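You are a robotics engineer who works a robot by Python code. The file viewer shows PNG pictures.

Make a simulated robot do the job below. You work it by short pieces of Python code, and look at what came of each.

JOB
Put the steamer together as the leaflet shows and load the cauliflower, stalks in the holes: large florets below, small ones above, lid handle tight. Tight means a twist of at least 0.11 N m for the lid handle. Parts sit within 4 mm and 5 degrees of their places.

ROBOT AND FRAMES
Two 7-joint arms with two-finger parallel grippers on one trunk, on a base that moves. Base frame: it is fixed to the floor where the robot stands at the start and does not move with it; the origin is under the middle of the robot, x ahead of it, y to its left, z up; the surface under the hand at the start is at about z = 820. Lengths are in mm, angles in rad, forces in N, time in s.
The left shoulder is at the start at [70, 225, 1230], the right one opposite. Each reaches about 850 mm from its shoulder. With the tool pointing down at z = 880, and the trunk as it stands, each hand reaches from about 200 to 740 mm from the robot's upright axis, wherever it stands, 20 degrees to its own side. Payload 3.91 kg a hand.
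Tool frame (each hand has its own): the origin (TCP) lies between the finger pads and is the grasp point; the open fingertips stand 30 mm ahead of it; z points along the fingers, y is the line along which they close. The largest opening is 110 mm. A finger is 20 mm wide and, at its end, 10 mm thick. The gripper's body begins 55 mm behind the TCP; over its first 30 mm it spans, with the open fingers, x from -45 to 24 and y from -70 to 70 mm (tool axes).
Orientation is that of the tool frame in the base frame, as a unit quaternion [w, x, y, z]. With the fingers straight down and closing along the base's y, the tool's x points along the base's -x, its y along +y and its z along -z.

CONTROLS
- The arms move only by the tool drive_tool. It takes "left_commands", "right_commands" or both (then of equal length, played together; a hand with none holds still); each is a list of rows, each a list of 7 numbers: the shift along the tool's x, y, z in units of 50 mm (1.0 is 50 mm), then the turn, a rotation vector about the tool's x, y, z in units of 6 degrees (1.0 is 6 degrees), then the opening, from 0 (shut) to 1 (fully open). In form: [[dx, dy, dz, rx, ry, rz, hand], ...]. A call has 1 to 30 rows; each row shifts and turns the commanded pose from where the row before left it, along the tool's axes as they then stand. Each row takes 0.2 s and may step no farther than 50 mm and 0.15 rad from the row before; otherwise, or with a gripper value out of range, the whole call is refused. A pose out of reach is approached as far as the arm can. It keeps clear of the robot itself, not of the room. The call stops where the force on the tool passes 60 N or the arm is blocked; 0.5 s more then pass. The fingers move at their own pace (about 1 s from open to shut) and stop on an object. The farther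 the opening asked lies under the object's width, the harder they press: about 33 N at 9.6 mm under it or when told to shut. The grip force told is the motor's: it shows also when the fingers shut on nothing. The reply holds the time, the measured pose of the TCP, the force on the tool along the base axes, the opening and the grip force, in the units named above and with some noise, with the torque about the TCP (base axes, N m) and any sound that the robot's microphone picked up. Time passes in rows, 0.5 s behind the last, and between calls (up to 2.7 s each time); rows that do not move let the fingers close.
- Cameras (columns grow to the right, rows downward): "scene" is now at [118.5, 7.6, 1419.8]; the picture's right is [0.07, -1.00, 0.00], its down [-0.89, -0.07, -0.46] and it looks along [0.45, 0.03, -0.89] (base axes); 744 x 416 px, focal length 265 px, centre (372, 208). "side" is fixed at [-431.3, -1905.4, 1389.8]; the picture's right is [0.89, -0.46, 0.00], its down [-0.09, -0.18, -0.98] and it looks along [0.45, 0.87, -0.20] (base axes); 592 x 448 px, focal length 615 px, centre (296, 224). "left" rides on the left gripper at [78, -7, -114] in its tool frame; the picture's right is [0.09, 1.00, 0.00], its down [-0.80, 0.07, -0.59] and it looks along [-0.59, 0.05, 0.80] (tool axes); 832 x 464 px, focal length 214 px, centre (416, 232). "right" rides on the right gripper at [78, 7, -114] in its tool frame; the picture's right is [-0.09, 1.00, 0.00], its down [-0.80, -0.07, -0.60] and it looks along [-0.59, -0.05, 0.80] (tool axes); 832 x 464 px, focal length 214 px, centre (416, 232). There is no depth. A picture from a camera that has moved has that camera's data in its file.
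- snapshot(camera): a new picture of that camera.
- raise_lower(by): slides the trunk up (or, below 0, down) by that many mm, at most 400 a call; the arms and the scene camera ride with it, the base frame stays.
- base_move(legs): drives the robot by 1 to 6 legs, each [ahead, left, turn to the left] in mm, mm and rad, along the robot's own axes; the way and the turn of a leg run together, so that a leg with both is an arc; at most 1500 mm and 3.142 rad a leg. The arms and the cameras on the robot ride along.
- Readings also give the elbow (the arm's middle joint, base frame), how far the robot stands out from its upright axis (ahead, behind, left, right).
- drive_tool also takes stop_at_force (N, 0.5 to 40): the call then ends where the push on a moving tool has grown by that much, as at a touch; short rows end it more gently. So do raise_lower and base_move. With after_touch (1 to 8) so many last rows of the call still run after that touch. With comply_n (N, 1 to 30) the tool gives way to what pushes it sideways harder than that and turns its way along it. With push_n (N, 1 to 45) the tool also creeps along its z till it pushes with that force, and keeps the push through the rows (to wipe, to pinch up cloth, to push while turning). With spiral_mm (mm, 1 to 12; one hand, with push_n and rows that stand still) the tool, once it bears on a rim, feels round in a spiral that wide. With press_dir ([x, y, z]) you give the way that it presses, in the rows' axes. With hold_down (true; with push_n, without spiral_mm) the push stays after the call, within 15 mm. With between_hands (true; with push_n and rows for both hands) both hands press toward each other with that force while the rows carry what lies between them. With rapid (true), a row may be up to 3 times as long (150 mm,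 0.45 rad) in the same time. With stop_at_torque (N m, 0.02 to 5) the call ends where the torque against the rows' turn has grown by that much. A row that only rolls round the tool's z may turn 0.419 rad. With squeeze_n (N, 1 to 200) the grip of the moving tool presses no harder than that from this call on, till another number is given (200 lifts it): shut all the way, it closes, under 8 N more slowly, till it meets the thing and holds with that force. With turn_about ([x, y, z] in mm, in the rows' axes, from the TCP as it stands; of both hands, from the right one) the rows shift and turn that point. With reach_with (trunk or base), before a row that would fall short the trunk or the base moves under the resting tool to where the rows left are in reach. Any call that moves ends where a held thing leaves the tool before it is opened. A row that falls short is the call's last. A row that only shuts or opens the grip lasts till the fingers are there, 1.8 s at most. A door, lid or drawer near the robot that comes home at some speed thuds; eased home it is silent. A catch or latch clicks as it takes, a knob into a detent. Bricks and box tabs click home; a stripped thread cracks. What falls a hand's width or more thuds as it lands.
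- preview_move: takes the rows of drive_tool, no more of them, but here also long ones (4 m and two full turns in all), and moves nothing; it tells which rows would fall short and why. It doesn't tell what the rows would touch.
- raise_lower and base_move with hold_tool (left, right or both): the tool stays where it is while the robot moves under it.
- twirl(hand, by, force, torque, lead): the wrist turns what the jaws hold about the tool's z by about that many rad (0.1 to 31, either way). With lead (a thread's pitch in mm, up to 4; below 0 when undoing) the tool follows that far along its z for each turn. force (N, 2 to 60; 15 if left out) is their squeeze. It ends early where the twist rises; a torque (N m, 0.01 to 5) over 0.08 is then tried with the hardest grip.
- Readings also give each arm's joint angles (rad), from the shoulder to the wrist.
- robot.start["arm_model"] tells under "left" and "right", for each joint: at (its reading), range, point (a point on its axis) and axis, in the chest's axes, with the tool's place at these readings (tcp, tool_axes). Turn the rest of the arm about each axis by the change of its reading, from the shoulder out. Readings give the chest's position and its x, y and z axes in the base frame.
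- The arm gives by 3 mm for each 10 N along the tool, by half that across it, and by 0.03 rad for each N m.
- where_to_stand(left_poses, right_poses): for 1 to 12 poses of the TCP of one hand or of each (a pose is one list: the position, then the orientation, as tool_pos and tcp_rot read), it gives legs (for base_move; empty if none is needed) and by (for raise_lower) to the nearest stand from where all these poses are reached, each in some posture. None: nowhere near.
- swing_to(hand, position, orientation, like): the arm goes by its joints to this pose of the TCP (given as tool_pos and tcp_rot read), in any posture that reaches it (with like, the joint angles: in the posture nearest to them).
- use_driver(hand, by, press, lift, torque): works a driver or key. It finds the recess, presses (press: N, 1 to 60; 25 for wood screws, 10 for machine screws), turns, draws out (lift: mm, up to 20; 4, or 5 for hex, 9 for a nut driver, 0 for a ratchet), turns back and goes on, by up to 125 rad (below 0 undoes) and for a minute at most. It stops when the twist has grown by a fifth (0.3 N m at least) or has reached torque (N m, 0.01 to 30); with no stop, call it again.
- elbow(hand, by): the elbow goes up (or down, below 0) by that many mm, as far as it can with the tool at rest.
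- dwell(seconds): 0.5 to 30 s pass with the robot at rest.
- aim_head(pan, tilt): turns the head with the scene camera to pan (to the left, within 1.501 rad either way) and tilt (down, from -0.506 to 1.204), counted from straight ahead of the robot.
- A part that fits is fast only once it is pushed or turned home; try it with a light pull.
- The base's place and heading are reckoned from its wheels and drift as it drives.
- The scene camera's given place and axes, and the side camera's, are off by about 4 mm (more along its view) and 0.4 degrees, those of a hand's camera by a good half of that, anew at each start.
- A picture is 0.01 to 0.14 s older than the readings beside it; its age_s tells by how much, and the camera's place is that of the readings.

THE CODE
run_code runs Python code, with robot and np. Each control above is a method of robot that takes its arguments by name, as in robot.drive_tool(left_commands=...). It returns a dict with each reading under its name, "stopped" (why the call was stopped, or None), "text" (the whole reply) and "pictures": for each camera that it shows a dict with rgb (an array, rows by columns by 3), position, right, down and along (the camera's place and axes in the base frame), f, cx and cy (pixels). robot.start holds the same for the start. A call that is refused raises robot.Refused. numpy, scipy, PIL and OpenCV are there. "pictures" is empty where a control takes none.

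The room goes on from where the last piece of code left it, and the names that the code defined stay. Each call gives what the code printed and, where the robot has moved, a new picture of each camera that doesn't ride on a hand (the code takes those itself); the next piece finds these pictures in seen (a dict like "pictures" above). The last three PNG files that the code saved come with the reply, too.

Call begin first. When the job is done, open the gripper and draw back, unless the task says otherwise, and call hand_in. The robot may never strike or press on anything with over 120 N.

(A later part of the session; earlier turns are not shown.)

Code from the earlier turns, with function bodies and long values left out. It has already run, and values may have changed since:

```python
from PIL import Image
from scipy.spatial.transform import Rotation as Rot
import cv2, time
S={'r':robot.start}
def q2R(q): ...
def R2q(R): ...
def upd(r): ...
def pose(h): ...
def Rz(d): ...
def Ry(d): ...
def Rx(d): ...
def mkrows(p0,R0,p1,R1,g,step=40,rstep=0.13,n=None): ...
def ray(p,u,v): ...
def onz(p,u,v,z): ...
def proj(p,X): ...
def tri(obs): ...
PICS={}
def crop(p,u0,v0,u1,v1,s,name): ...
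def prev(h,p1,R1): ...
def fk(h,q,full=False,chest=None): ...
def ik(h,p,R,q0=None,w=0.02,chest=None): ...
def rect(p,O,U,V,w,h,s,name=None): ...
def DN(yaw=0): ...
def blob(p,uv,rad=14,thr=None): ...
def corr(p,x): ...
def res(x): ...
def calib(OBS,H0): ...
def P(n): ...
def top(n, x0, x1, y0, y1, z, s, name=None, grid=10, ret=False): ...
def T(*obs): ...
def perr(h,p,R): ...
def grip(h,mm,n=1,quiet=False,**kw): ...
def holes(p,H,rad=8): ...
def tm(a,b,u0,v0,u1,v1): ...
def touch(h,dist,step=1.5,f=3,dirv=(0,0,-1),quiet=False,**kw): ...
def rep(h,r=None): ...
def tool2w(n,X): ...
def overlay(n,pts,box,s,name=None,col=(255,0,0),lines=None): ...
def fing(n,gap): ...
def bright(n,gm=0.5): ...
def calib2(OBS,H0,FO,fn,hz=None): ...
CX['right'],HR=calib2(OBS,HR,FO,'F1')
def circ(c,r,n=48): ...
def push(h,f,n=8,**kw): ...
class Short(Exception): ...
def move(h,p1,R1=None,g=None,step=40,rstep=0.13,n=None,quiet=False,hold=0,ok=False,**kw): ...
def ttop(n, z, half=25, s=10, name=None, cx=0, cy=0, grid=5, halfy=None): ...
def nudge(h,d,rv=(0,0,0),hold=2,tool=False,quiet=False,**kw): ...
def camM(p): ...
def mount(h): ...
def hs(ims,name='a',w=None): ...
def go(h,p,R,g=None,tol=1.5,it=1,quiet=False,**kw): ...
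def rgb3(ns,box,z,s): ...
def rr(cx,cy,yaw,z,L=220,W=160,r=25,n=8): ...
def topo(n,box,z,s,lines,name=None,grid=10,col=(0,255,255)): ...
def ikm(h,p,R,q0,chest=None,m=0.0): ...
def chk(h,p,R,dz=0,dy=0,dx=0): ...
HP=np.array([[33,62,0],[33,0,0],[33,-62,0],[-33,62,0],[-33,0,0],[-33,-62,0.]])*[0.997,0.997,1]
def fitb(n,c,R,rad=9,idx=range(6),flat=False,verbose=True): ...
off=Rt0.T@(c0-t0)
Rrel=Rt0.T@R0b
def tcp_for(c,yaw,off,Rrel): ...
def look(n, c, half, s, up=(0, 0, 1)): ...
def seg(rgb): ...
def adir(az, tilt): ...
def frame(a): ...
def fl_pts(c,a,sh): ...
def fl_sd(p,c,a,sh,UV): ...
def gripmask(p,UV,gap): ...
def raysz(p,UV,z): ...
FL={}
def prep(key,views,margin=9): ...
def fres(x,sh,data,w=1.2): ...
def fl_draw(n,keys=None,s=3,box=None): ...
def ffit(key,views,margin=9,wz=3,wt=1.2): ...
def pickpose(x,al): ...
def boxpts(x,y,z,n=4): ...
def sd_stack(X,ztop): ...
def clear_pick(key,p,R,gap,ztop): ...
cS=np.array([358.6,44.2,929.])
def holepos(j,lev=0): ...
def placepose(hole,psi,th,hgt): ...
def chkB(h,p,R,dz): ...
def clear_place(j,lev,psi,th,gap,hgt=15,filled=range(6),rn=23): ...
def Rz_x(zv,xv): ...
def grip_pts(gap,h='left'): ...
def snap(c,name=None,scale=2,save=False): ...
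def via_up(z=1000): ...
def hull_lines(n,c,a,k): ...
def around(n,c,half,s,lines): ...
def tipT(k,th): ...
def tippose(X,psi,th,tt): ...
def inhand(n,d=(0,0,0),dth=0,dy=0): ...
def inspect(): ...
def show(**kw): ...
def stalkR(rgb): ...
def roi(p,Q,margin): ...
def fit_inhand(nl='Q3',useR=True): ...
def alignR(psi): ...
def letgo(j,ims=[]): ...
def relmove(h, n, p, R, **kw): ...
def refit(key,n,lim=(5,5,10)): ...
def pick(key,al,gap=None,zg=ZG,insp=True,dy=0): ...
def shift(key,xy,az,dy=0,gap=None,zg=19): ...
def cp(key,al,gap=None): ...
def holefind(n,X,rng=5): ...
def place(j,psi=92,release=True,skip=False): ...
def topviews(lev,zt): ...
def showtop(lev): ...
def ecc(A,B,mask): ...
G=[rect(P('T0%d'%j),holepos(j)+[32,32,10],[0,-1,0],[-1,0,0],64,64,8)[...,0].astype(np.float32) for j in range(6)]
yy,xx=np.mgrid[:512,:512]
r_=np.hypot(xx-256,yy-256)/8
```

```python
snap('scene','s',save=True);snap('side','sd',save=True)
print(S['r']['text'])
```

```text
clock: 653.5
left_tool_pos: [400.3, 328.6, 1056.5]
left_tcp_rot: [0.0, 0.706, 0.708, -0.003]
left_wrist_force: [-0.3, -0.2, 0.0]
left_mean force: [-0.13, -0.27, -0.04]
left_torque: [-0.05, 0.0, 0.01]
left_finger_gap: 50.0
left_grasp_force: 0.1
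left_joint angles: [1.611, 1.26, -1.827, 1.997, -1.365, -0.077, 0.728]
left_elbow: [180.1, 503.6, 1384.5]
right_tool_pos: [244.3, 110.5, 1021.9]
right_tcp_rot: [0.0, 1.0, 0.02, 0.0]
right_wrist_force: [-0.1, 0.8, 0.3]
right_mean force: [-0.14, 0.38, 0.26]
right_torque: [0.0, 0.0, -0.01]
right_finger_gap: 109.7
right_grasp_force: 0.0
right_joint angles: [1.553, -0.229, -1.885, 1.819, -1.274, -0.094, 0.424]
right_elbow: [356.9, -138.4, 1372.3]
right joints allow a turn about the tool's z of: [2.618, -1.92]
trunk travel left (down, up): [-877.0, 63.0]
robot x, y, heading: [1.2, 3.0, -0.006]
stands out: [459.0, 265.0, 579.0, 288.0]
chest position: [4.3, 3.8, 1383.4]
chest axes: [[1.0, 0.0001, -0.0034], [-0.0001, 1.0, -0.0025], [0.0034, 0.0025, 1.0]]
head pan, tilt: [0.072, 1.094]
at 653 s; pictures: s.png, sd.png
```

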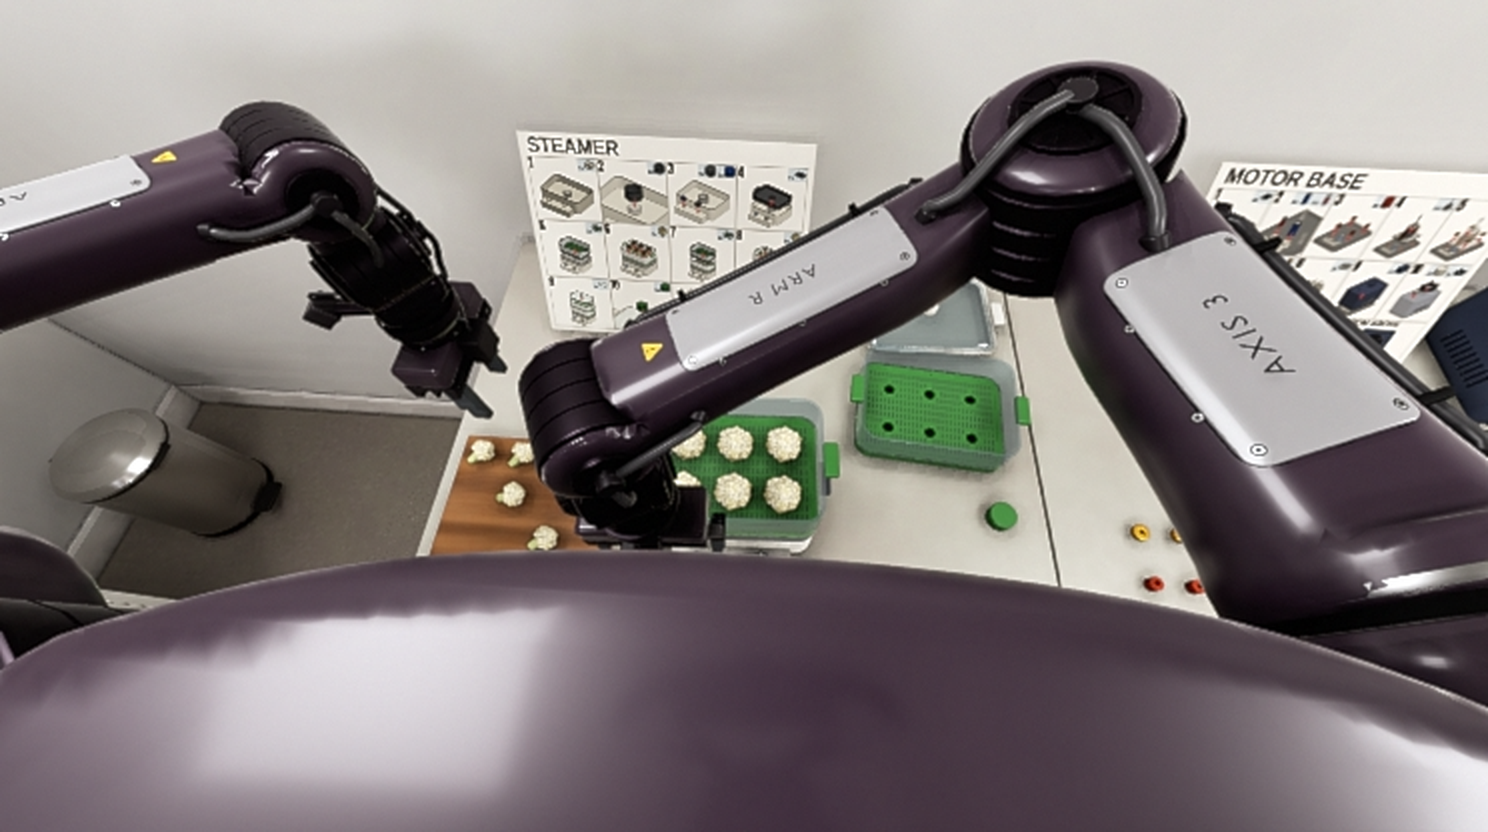

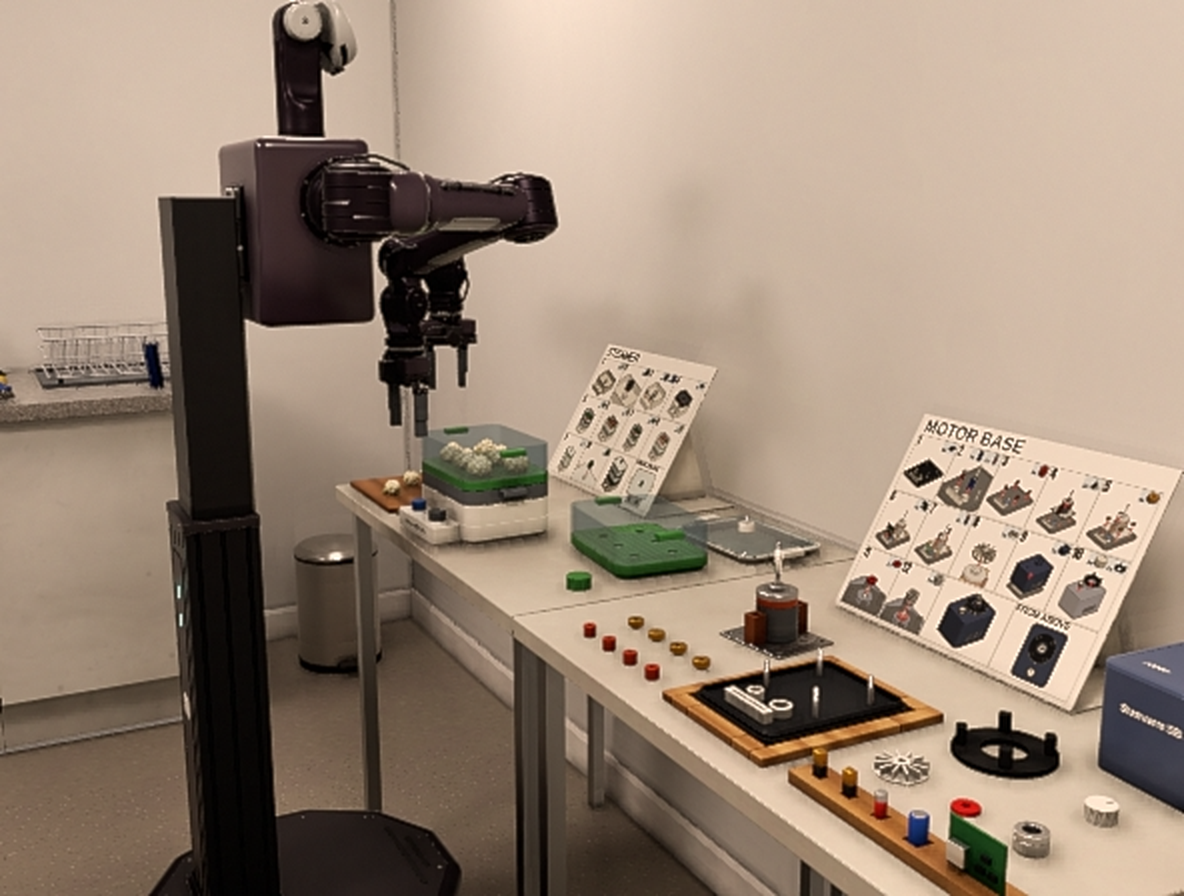

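```python
for LEV in (0,1):
    for key in [(0,0),(0,1),(1,1),(2,2),(1,3),(0,3)]:
        f=FL[key]
        print(LEV,key,[{k:float(v) for k,v in clear_pick(key,*pickpose(f['x'],al),41,981+67*LEV).items()} for al in(0,35)])
LEV=0
cB=HR.mean(0);print(cB,off,Rrel)
for yaw in(-4.7-90,-4.7+90):
  for side in(-1,1):
    gp=cB+Rz(-4.7)@[side*78.5,0,0];gp[2]=886
    for dz in(80,142):
        print(yaw,side,dz,gp.round(),chk('right',gp,DN(yaw),dz))
        tp=cS+Rz(2.3)@[side*78.5,0,0];tp[2]=1060
        print('      ',chk('right',tp,DN(yaw+7),dz))
```

```text
0 (0, 0) [{'stack': 168.3, 'neigh': 22.0, 'board': 6.5}, {'stack': 109.0, 'neigh': 13.1, 'board': 2.5}]
0 (0, 1) [{'stack': 104.2, 'neigh': 16.8, 'board': 6.3}, {'stack': 69.2, 'neigh': 13.2, 'board': 2.4}]
0 (1, 1) [{'stack': 135.8, 'neigh': 12.0, 'board': 6.6}, {'stack': 25.8, 'neigh': 10.9, 'board': 2.7}]
0 (2, 2) [{'stack': 89.6, 'neigh': 30.3, 'board': 8.2}, {'stack': -0.6, 'neigh': 19.2, 'board': 4.3}]
0 (1, 3) [{'stack': 11.8, 'neigh': 8.1, 'board': 6.7}, {'stack': -48.7, 'neigh': 3.5, 'board': 2.8}]
0 (0, 3) [{'stack': -2.3, 'neigh': 6.2, 'board': 6.1}, {'stack': -50.6, 'neigh': 7.8, 'board': 2.2}]
1 (0, 0) [{'stack': 168.3, 'neigh': 22.0, 'board': 6.5}, {'stack': 104.8, 'neigh': 13.1, 'board': 2.5}]
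1 (0, 1) [{'stack': 104.2, 'neigh': 16.8, 'board': 6.3}, {'stack': 69.2, 'neigh': 13.2, 'board': 2.4}]
1 (1, 1) [{'stack': 134.9, 'neigh': 12.0, 'board': 6.6}, {'stack': -4.5, 'neigh': 10.9, 'board': 2.7}]
1 (2, 2) [{'stack': 87.9, 'neigh': 30.3, 'board': 8.2}, {'stack': -23.7, 'neigh': 19.2, 'board': 4.3}]
1 (1, 3) [{'stack': 11.8, 'neigh': 8.1, 'board': 6.7}, {'stack': -54.4, 'neigh': 3.5, 'board': 2.8}]
1 (0, 3) [{'stack': -2.3, 'neigh': 6.2, 'board': 6.1}, {'stack': -58.9, 'neigh': 7.8, 'board': 2.2}]
[ 502.99  -245.958  841.666] [-0.748 77.985 44.474] [[-0.002 -1.    -0.   ]
 [-1.     0.002 -0.002]
 [ 0.002  0.    -1.   ]]
-94.7 -1 80 [ 425. -240.  886.] A e12 a0.12 m0.00 j1 q2=2.57 q7=1.2 | B e0 a0.00 m0.35 j5 q2=0.88 q7=0.9
       A e30 a0.49 m0.00 j1 q2=2.57 q7=1.7 | B e0 a0.00 m0.39 j4 q2=0.01 q7=2.1
-94.7 -1 142 [ 425. -240.  886.] A e0 a0.00 m0.23 j5 q2=0.83 q7=0.6 | B e0 a0.00 m0.43 j5 q2=0.83 q7=0.8
       A e52 a0.56 m0.00 j2 q2=2.57 q7=1.6 | B e0 a0.00 m0.38 j5 q2=-0.02 q7=2.0
-94.7 1 80 [ 581. -252.  886.] A e55 a0.36 m0.00 j2 q2=2.57 q7=1.1 | B e0 a0.00 m0.34 j5 q2=0.49 q7=0.6
       A e40 a0.57 m0.00 j2 q2=2.57 q7=1.5 | B e0 a0.00 m0.36 j5 q2=0.01 q7=1.6
-94.7 1 142 [ 581. -252.  886.] A e106 a0.38 m0.00 j1 q2=2.57 q7=1.1 | B e0 a0.00 m0.39 j5 q2=0.39 q7=0.5
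       A e65 a0.61 m0.00 j2 q2=2.57 q7=1.4 | B e0 a0.00 m0.35 j5 q2=-0.00 q7=1.5
85.3 -1 80 [ 425. -240.  886.] A e12 a0.12 m0.00 j1 q2=2.57 q7=-1.9 | B e0 a0.00 m0.36 j5 q2=0.88 q7=-2.2
       A e30 a0.49 m0.00 j1 q2=2.57 q7=-1.4 | B e0 a0.00 m0.39 j4 q2=0.01 q7=-1.1
85.3 -1 142 [ 425. -240.  886.] A e61 a0.23 m0.00 j1 q2=2.57 q7=-2.0 | B e0 a0.00 m0.48 j5 q2=0.81 q7=-2.3
       A e52 a0.56 m0.00 j1 q2=2.57 q7=-1.6 | B e0 a0.00 m0.38 j2 q2=-0.02 q7=-1.2
85.3 1 80 [ 581. -252.  886.] A e55 a0.36 m0.00 j1 q2=2.57 q7=-2.0 | B e0 a0.00 m0.39 j5 q2=0.48 q7=-2.5
       A e40 a0.57 m0.00 j1 q2=2.57 q7=-1.7 | B e0 a0.00 m0.36 j5 q2=0.01 q7=-1.6
85.3 1 142 [ 581. -252.  886.] A e106 a0.38 m0.00 j1 q2=2.57 q7=-2.0 | B e0 a0.00 m0.49 j5 q2=0.37 q7=-2.5
       A e65 a0.61 m0.00 j2 q2=2.57 q7=-1.8 | B e0 a0.00 m0.35 j5 q2=-0.00 q7=-1.6
at 653 s; pictures: none, as the robot has not moved
```

```python
p0,R0=pose('right')
move('right',[p0[0]+15,p0[1]-10,1075],R0,quiet=True)
move('right',[430,-120,1075],DN(-45),quiet=True,g=30/110)
gp=cB+Rz(-4.7)@[78.5,0,0]
go('right',[gp[0],gp[1],960],DN(-94.7))
snap('right','B1',save=True)
c2,R2=fitb('B1',cB,Rz(-4.7),flat=True)
```

```text
R t 658.2 p [ 580.6 -251.9  959.8] z [-0.001 -0.001 -1.   ] yaw -94.8 F [0.09, -0.27, -0.5] T [0.03, -0.03, 0.01] gap 30.0 gf 0.1
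basket B1 [1, 2, 3, 4, 5] [ 502.33  -246.837  842.4  ] rpy [-0.     0.    -4.802] res 0.05
at 658 s; pictures: scene, side, B1.png
```

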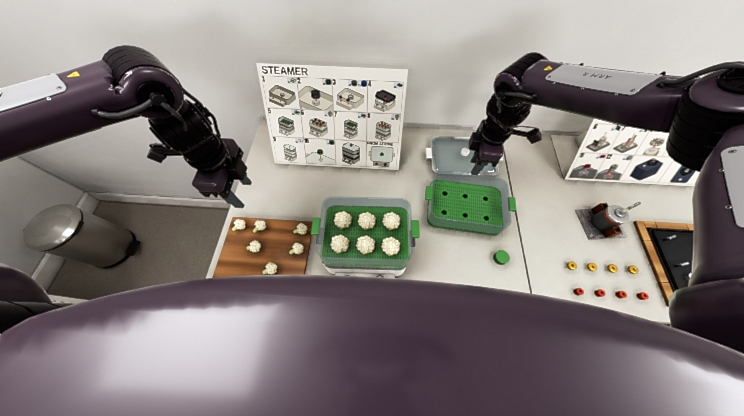

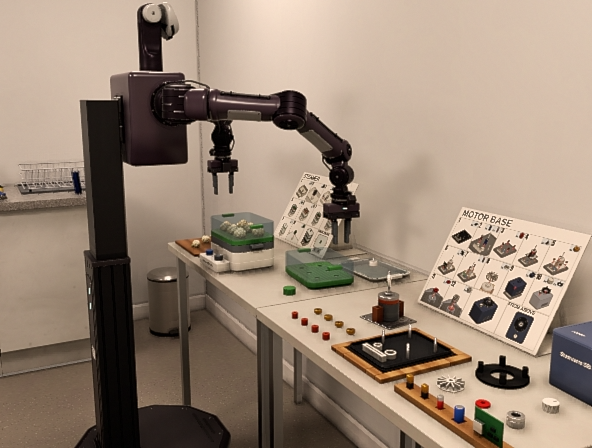

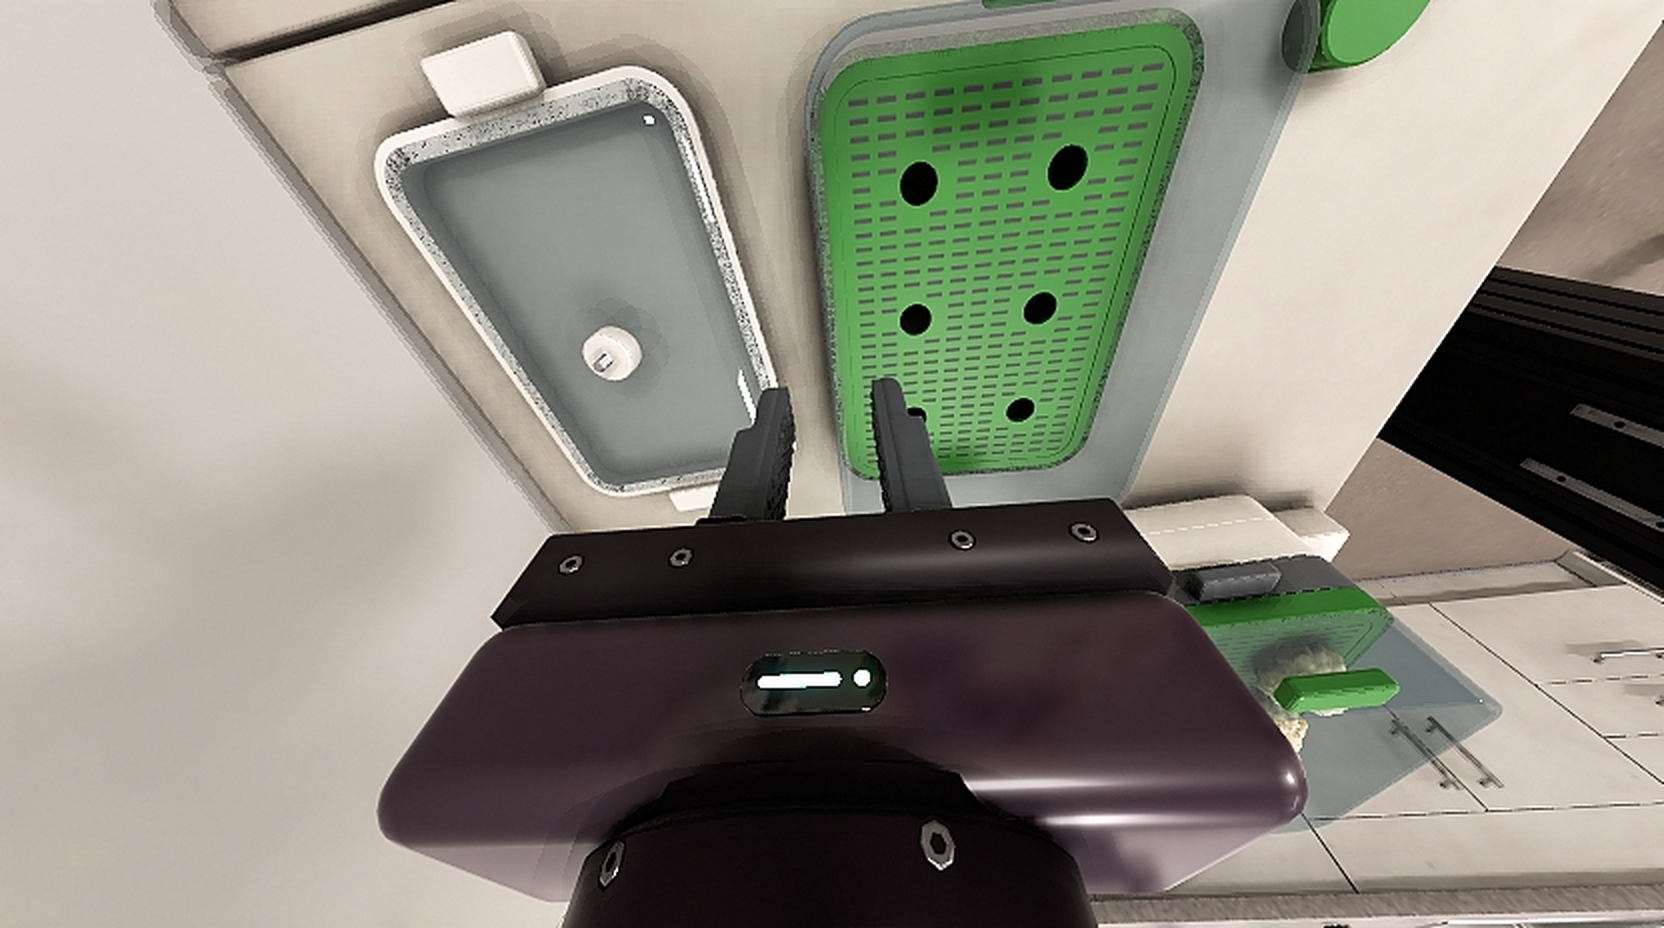

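```python
gp=c2+R2@[78.3,0,0]
r=move('right',[gp[0],gp[1],930],DN(-94.8),quiet=True)
r=move('right',[gp[0],gp[1],886],DN(-94.8),step=6,stop_at_force=3,hold=2)
snap('right','B2',save=True)
c2,R2=fitb('B2',c2,R2,flat=True,rad=14)
t,Rt=PICS['B2']['tool'];print(Rt.T@(c2-t))
```

```text
R t 661.9 p [ 581.6 -252.7  887.2] z [-0.001 -0.001 -1.   ] yaw -94.8 F [-0.18, -0.09, -0.18] T [0.02, 0.03, -0.02] gap 30.0 gf 0.0
basket B2 [1, 2, 4, 5] [ 502.065 -245.755  842.528] rpy [-0.     0.    -4.717] res 0.03
[-0.04  79.816 44.748]
at 662 s; pictures: scene, side, B2.png
```

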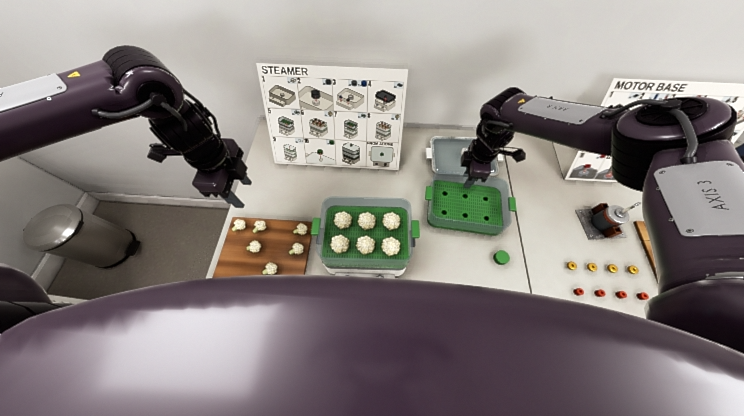

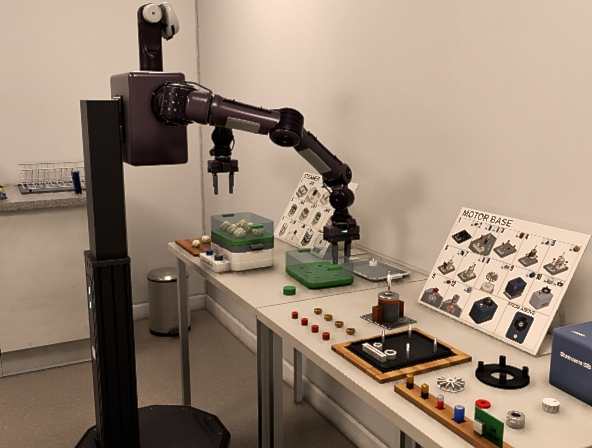

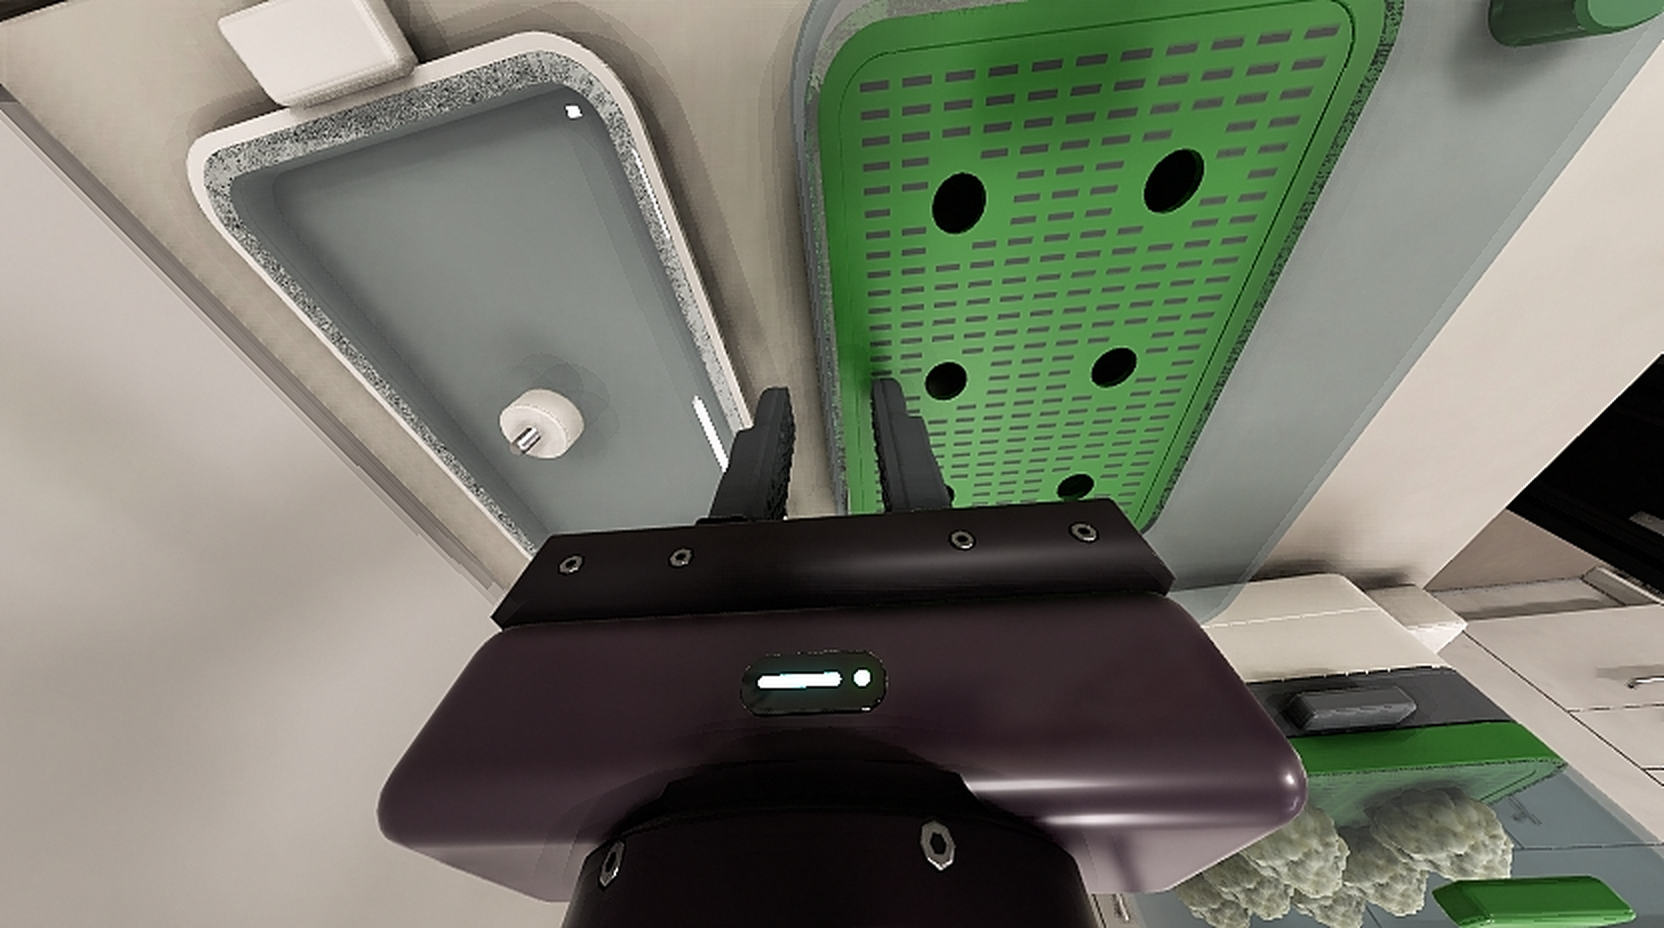

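```python
nudge('right',[0,1.5,0.5],tool=True,quiet=True)
grip('right',10,n=1,quiet=True,squeeze_n=200);grip('right',0,n=3)
p0,R0=pose('right')
move('right',p0+[0,0,15],R0,step=5,hold=1,quiet=True)
move('right',p0+[0,0,90],R0,step=20,hold=3)
snap('right','B3',save=True);t1,Rt1=PICS['B3']['tool']
c1,R1b=fitb('B3',t1+Rt1@[0,78,44.5],R2,rad=14)
off=Rt1.T@(c1-t1);Rrel=Rt1.T@R1b;print(off,Rrel)
```

```text
R t 664.7 p [ 579.8 -252.   886.5] z [ 0.004 -0.002 -1.   ] yaw -94.8 F [0.19, -0.05, -0.04] T [0.0, 0.12, -0.01] gap 3.7 gf 33.1
R t 667.3 p [ 581.3 -251.6  974.4] z [ 0.003  0.003 -1.   ] yaw -94.8 F [-0.08, 0.34, -2.11] T [-0.07, -0.11, -0.02] gap 3.7 gf 33.1
Traceback (most recent call last):
  File "code103", line 8, in <module>
    c1,R1b=fitb('B3',t1+Rt1@[0,78,44.5],R2,rad=14)
           ~~~~^^^^^^^^^^^^^^^^^^^^^^^^^^^^^^^^^^^
  File "code60", line 15, in fitb
    s=least_squares(f,np.zeros(6));c2=c+s.x[:3];R2=Rot.from_rotvec(s.x[3:]).as_matrix()@R
  File "code60", line 14, in f
    return np.r_[np.concatenate([proj(p,c+x[:3]+RR@HP[j])-uv for j,uv in obs]),x[3:5]*(1000 if flat else 0.5),x[2]*(0.3 if flat else 0.001),x[5]*0.1]
                 ~~~~~~~~~~~~~~^^^^^^^^^^^^^^^^^^^^^^^^^^^^^^^^^^^^^^^^^^^^^^^
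ValueError: need at least one array to concatenate
at 667 s; pictures: scene, side, B3.png
```

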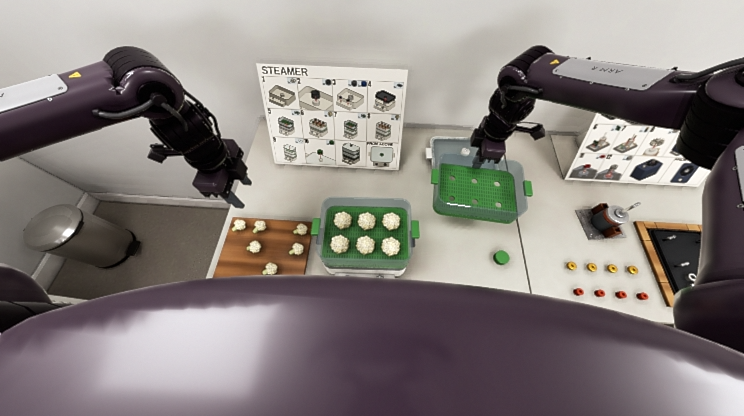

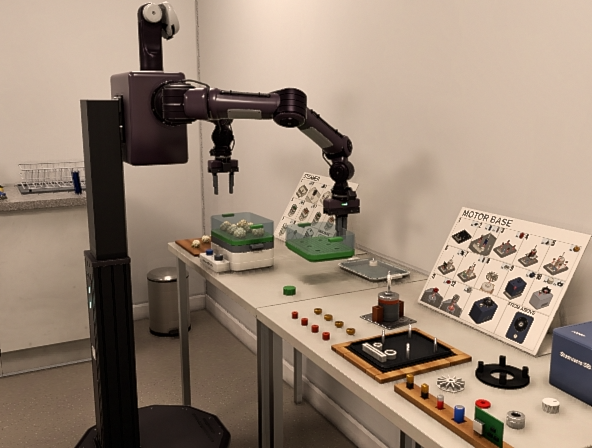

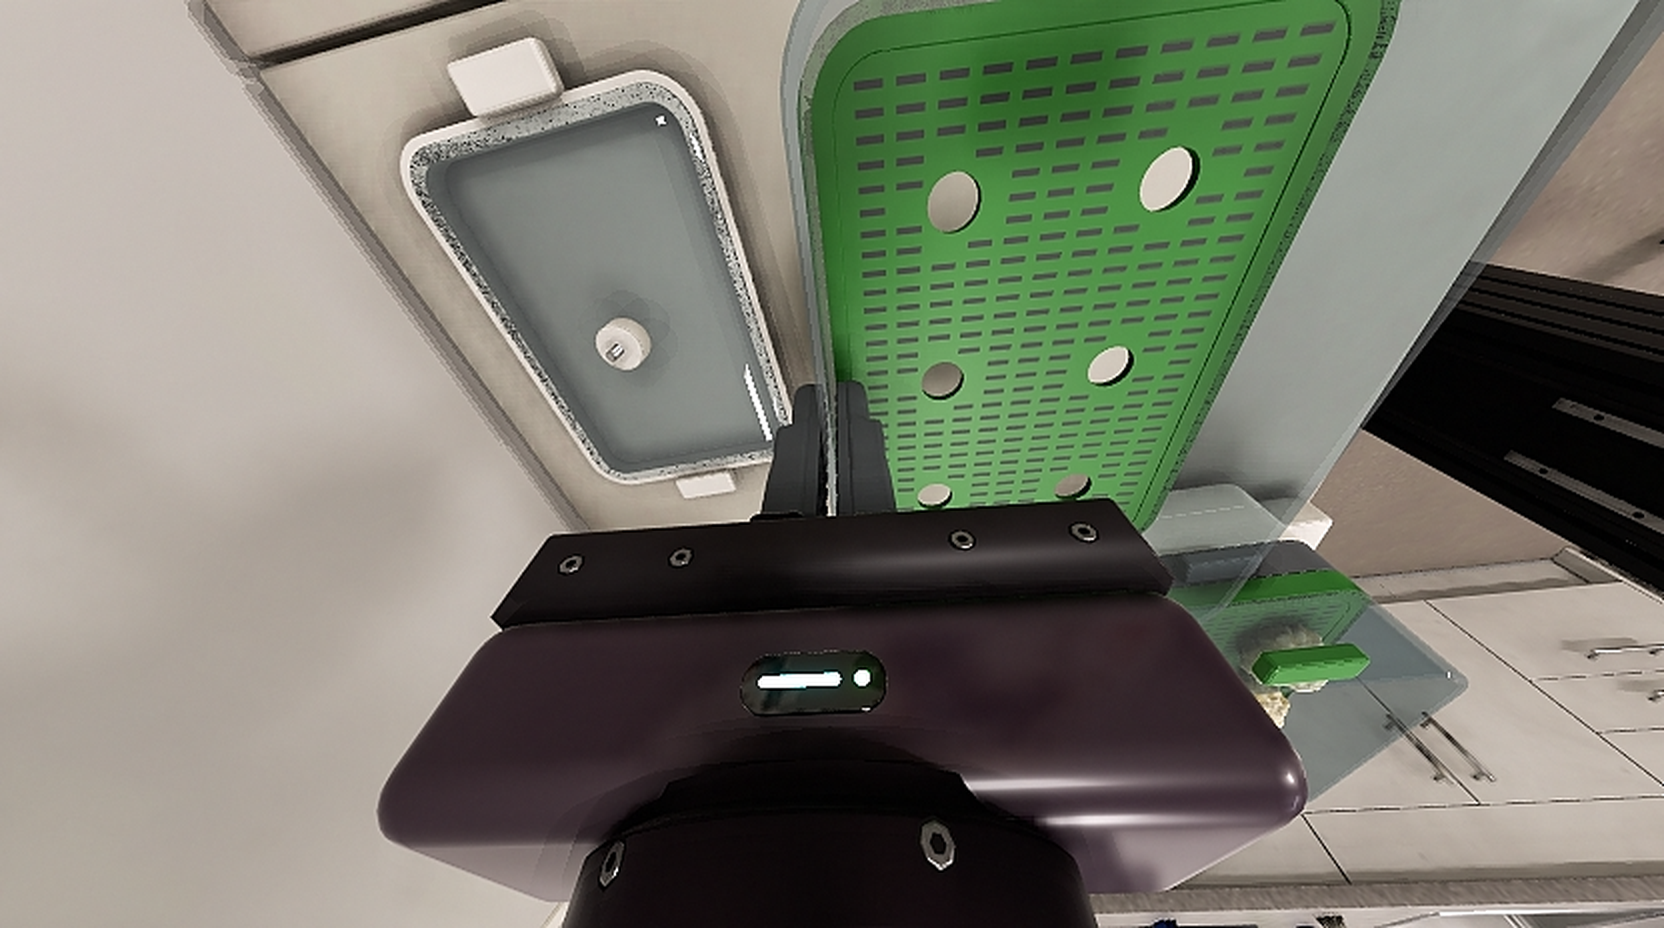

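```python
def gpic(n):
    p=dict(PICS[n]);im=p['rgb'].astype(float)
    g=np.clip((im[...,1]-0.5*(im[...,0]+im[...,2]))*2+20,0,255)
    p['rgb']=np.dstack([g,g,g]).astype(np.uint8);PICS[n+'g']=p;return n+'g'
c1,R1b=fitb(gpic('B3'),t1+Rt1@[0,78,44.5],R2,rad=14)
off=Rt1.T@(c1-t1);Rrel=Rt1.T@R1b;print(off,Rrel)
overlay('B3',[],(400,0,700,270),4,'a',lines=[c1+(circ(h,8.4))@R1b.T for h in HP])
```

```text
basket B3g [1, 2, 4, 5] [ 504.095 -245.849  929.712] rpy [ 0.541 -0.315 -4.639] res 0.01
[ 0.517 78.415 44.712] [[-0.002 -1.     0.007]
 [-1.     0.002  0.002]
 [-0.002 -0.007 -1.   ]]
at 667 s; pictures: a.png
```

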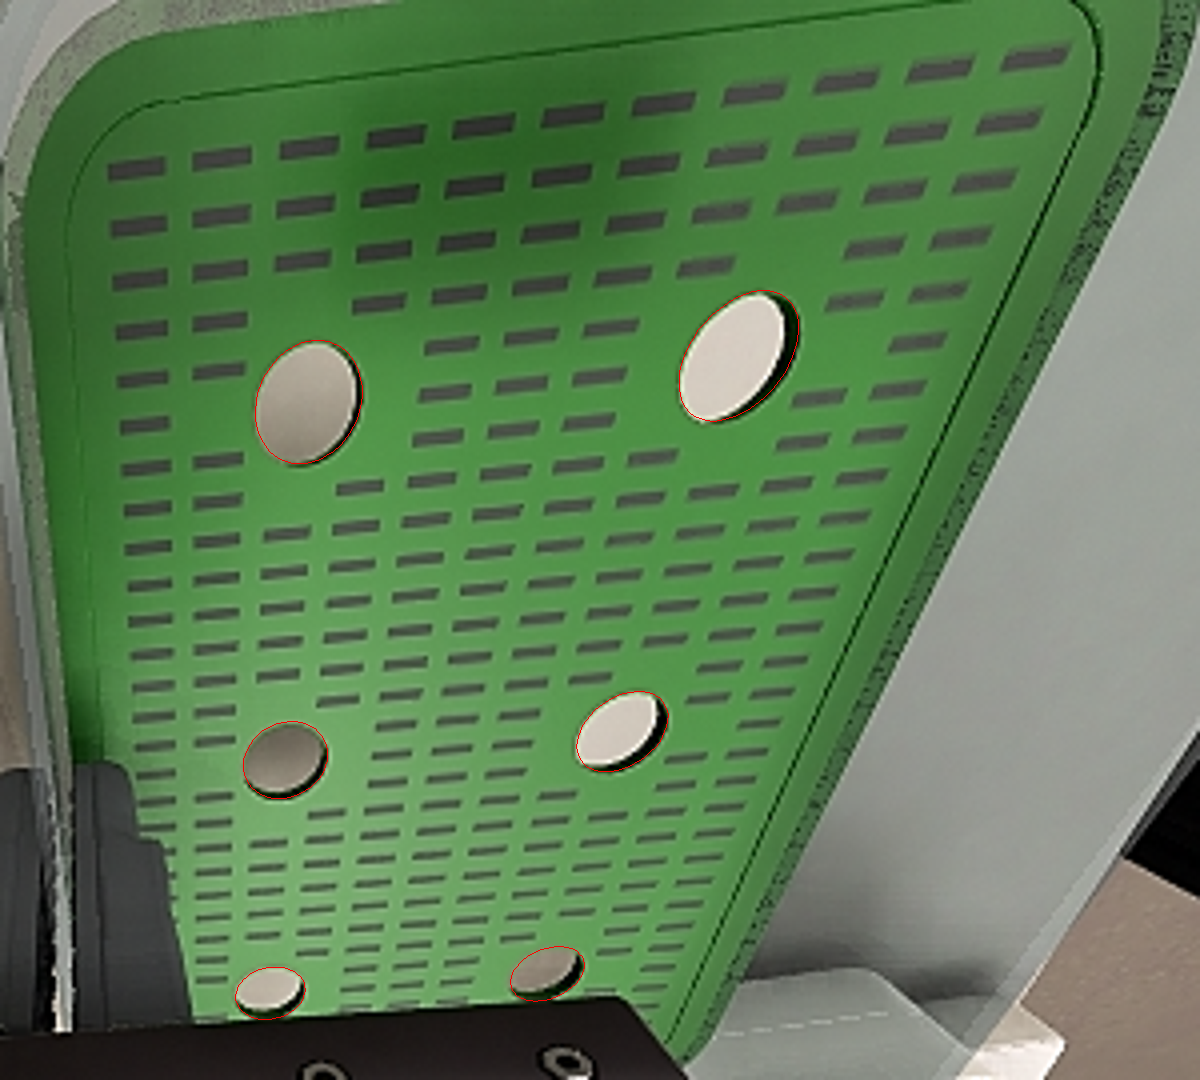

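```python
p0,R0=pose('right')
move('right',[p0[0]-10,p0[1]+5,1085],R0,step=25,quiet=True)
tp,R=tcp_for(cS+[0,0,67],2.3,off,Rrel);print(tp)
move('right',[tp[0],tp[1],1085],R,step=25,quiet=True)
go('right',tp+[0,0,16],R,step=10,it=2,tol=1.0)
snap('right','B4',save=True)
t,Rt=PICS['B4']['tool'];print(t+Rt@off)
snap('side','sd');look('sd',cS+[0,0,20],(170,130),3.5) is None
Image.fromarray(look('sd',cS+[0,0,20],(170,130),3.5)).save('a.png')
```

```text
[ 437.011   48.009 1040.56 ]
R t 675.7 p [ 437.5   48.5 1058.4] z [ 0.002 -0.007 -1.   ] yaw -87.6 F [0.0, 0.21, -2.19] T [0.04, -0.16, -0.02] gap 3.7 gf 33.0
[ 361.521   45.1   1012.248]
at 676 s; pictures: scene, side, B4.png, a.png
```

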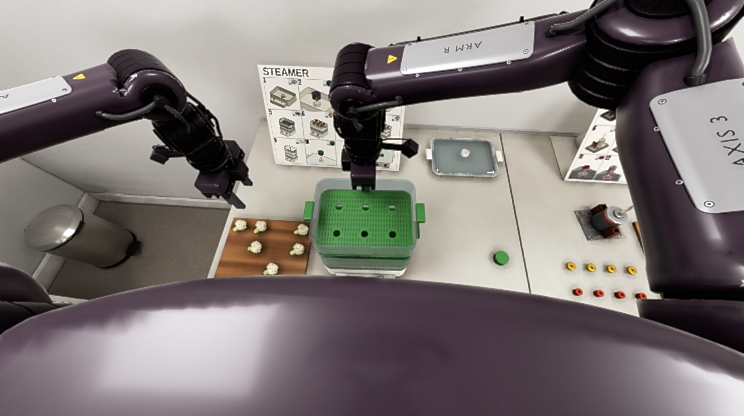

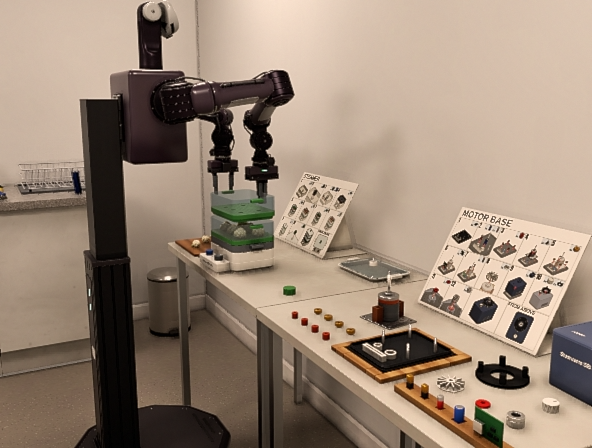

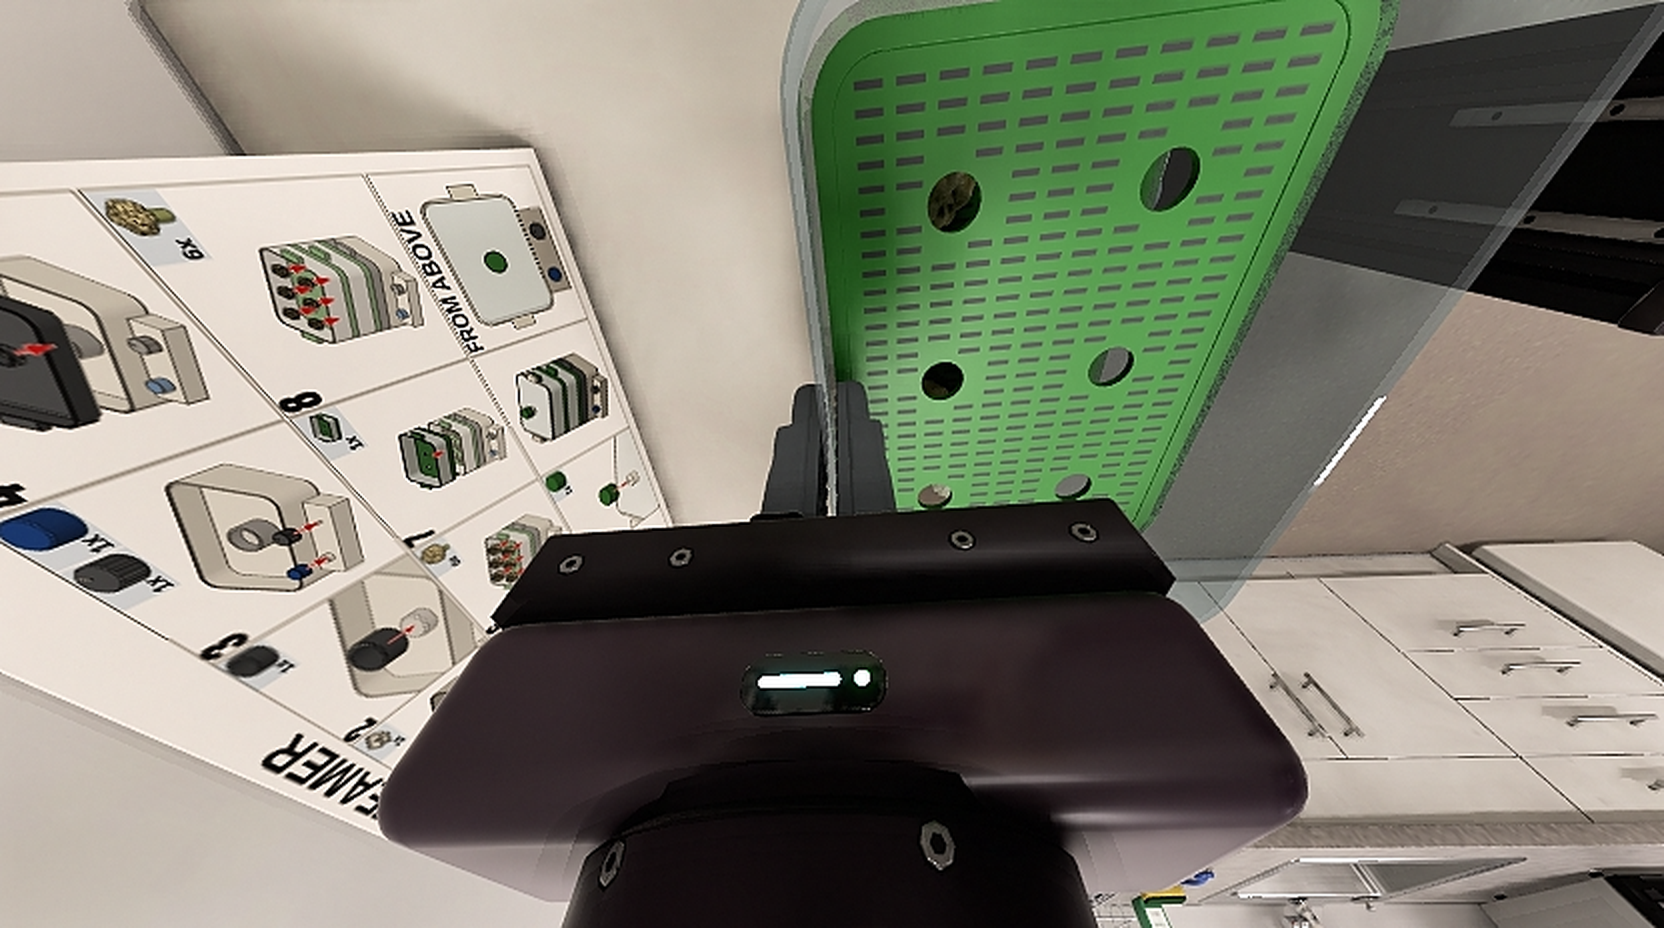

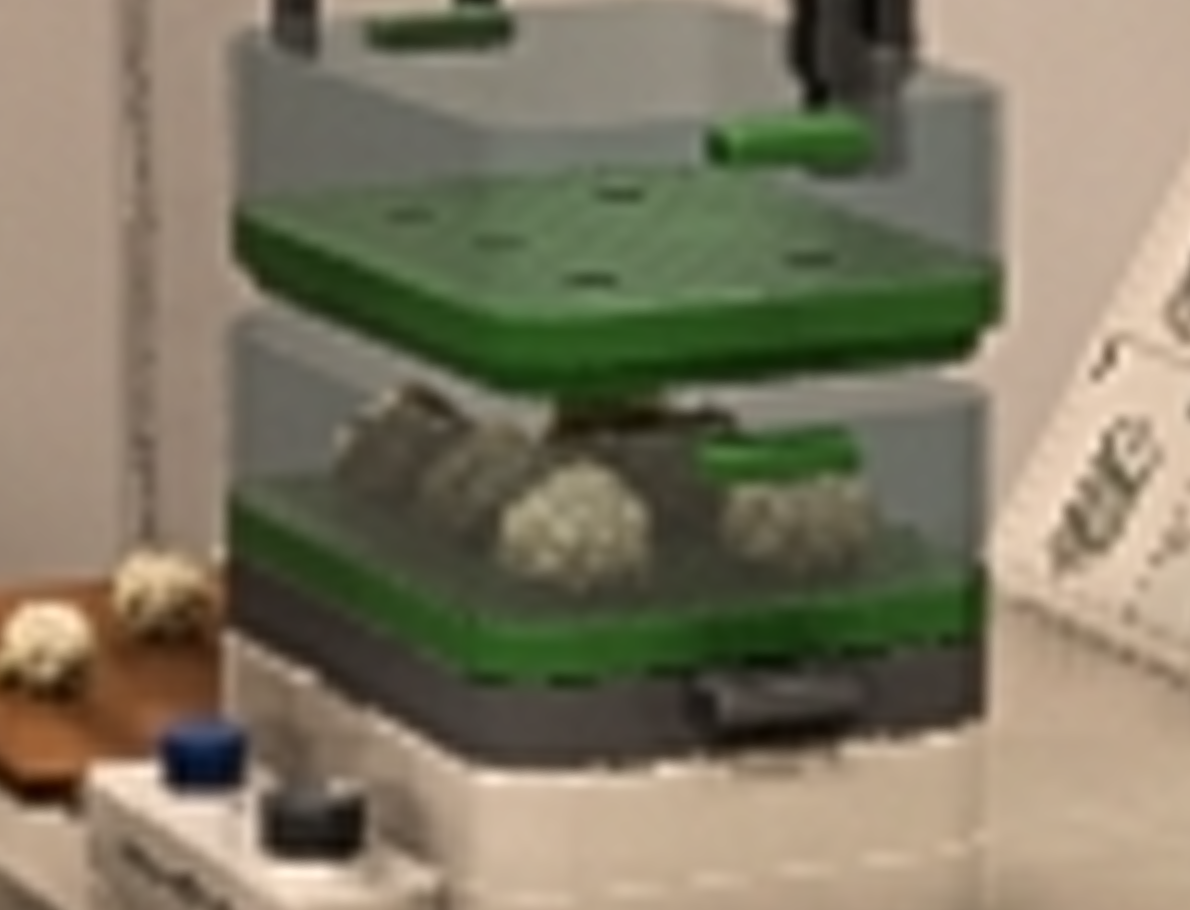

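```python
def heldc():
    t,Rt=pose('right');return t+Rt@off,Rot.from_matrix(Rt@Rrel).as_euler('xyz',degrees=True)
print(heldc())
for i in range(2):
    c_,a_=heldc();e=c_-cS
    if np.hypot(*e[:2])<0.8: break
    nudge('right',[-0.8*e[0],-0.8*e[1],-2],quiet=True,hold=3);print(heldc())
r=touch('right',20,step=1,f=3.5);print(heldc())
```

```text
(array([ 359.247,   44.343, 1013.594]), array([ 0.003, -0.18 ,  2.561]))
R t 678.7 p [ 438.    48.1 1047.8] z [-0.001 -0.01  -1.   ] yaw -87.4 F [-1.4, -0.5, -1.0] T [-0.05, -0.08, 0.05] gap 3.7 gf 32.9
    >> stopped in row 13 (right hand): the force on the tool changed by as much as was asked; the commanded pose now lies on the row's line, as far along as the tool got
(array([ 359.636,   43.593, 1003.224]), array([-0.155, -0.013,  2.722]))
at 679 s; pictures: scene, side
```

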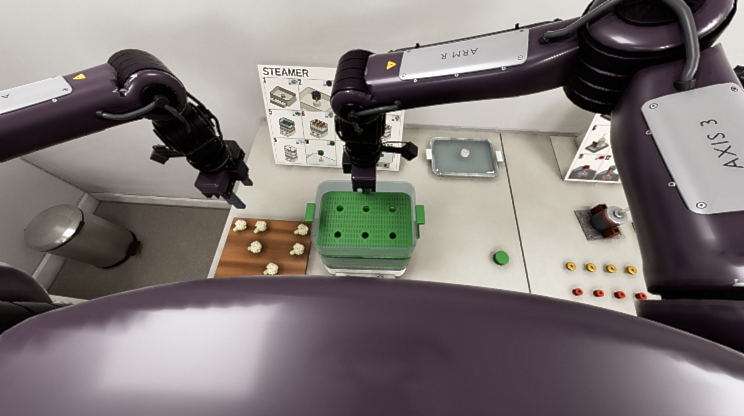

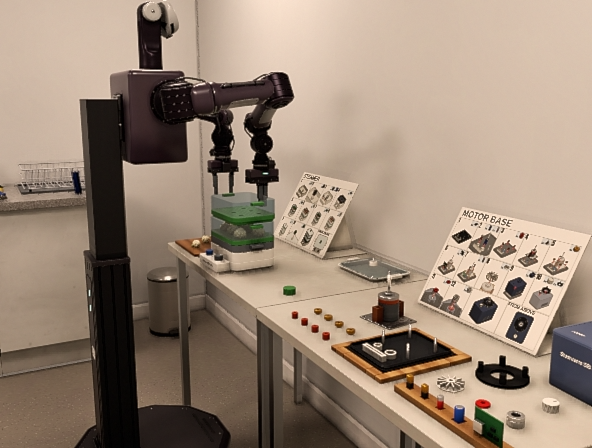

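```python
r=nudge('right',[-1.5,0,0],rv=(0,0,-0.3),hold=4);print(heldc())
r=touch('right',11,step=0.8,f=3.5);print(heldc())
r=nudge('right',[0,0,0],hold=4);print(heldc())
```

```text
R t 679.8 p [ 437.7   48.  1047.7] z [-0.007 -0.01  -1.   ] yaw -87.9 F [-0.19, -0.29, -2.08] T [-0.03, -0.13, 0.0] gap 3.7 gf 33.0
(array([ 359.051,   44.156, 1003.565]), array([-0.148,  0.308,  2.235]))
R t 682.9 p [ 437.6   48.7 1039.4] z [-0.008 -0.011 -1.   ] yaw -87.9 F [0.0, 0.4, -1.9] T [-0.02, -0.1, 0.04] gap 3.7 gf 33.1
    >> stopped in row 13 (right hand): the force on the tool changed by as much as was asked; the commanded pose now lies on the row's line, as far along as the tool got
(array([358.89 ,  44.792, 995.38 ]), array([-0.228,  0.391,  2.234]))
R t 684.0 p [ 437.6   48.7 1039.5] z [-0.008 -0.011 -1.   ] yaw -87.9 F [-0.8, -0.29, -2.3] T [-0.03, -0.13, 0.07] gap 3.7 gf 33.0
(array([358.89 ,  44.792, 995.48 ]), array([-0.228,  0.391,  2.234]))
at 684 s; pictures: scene, side
```

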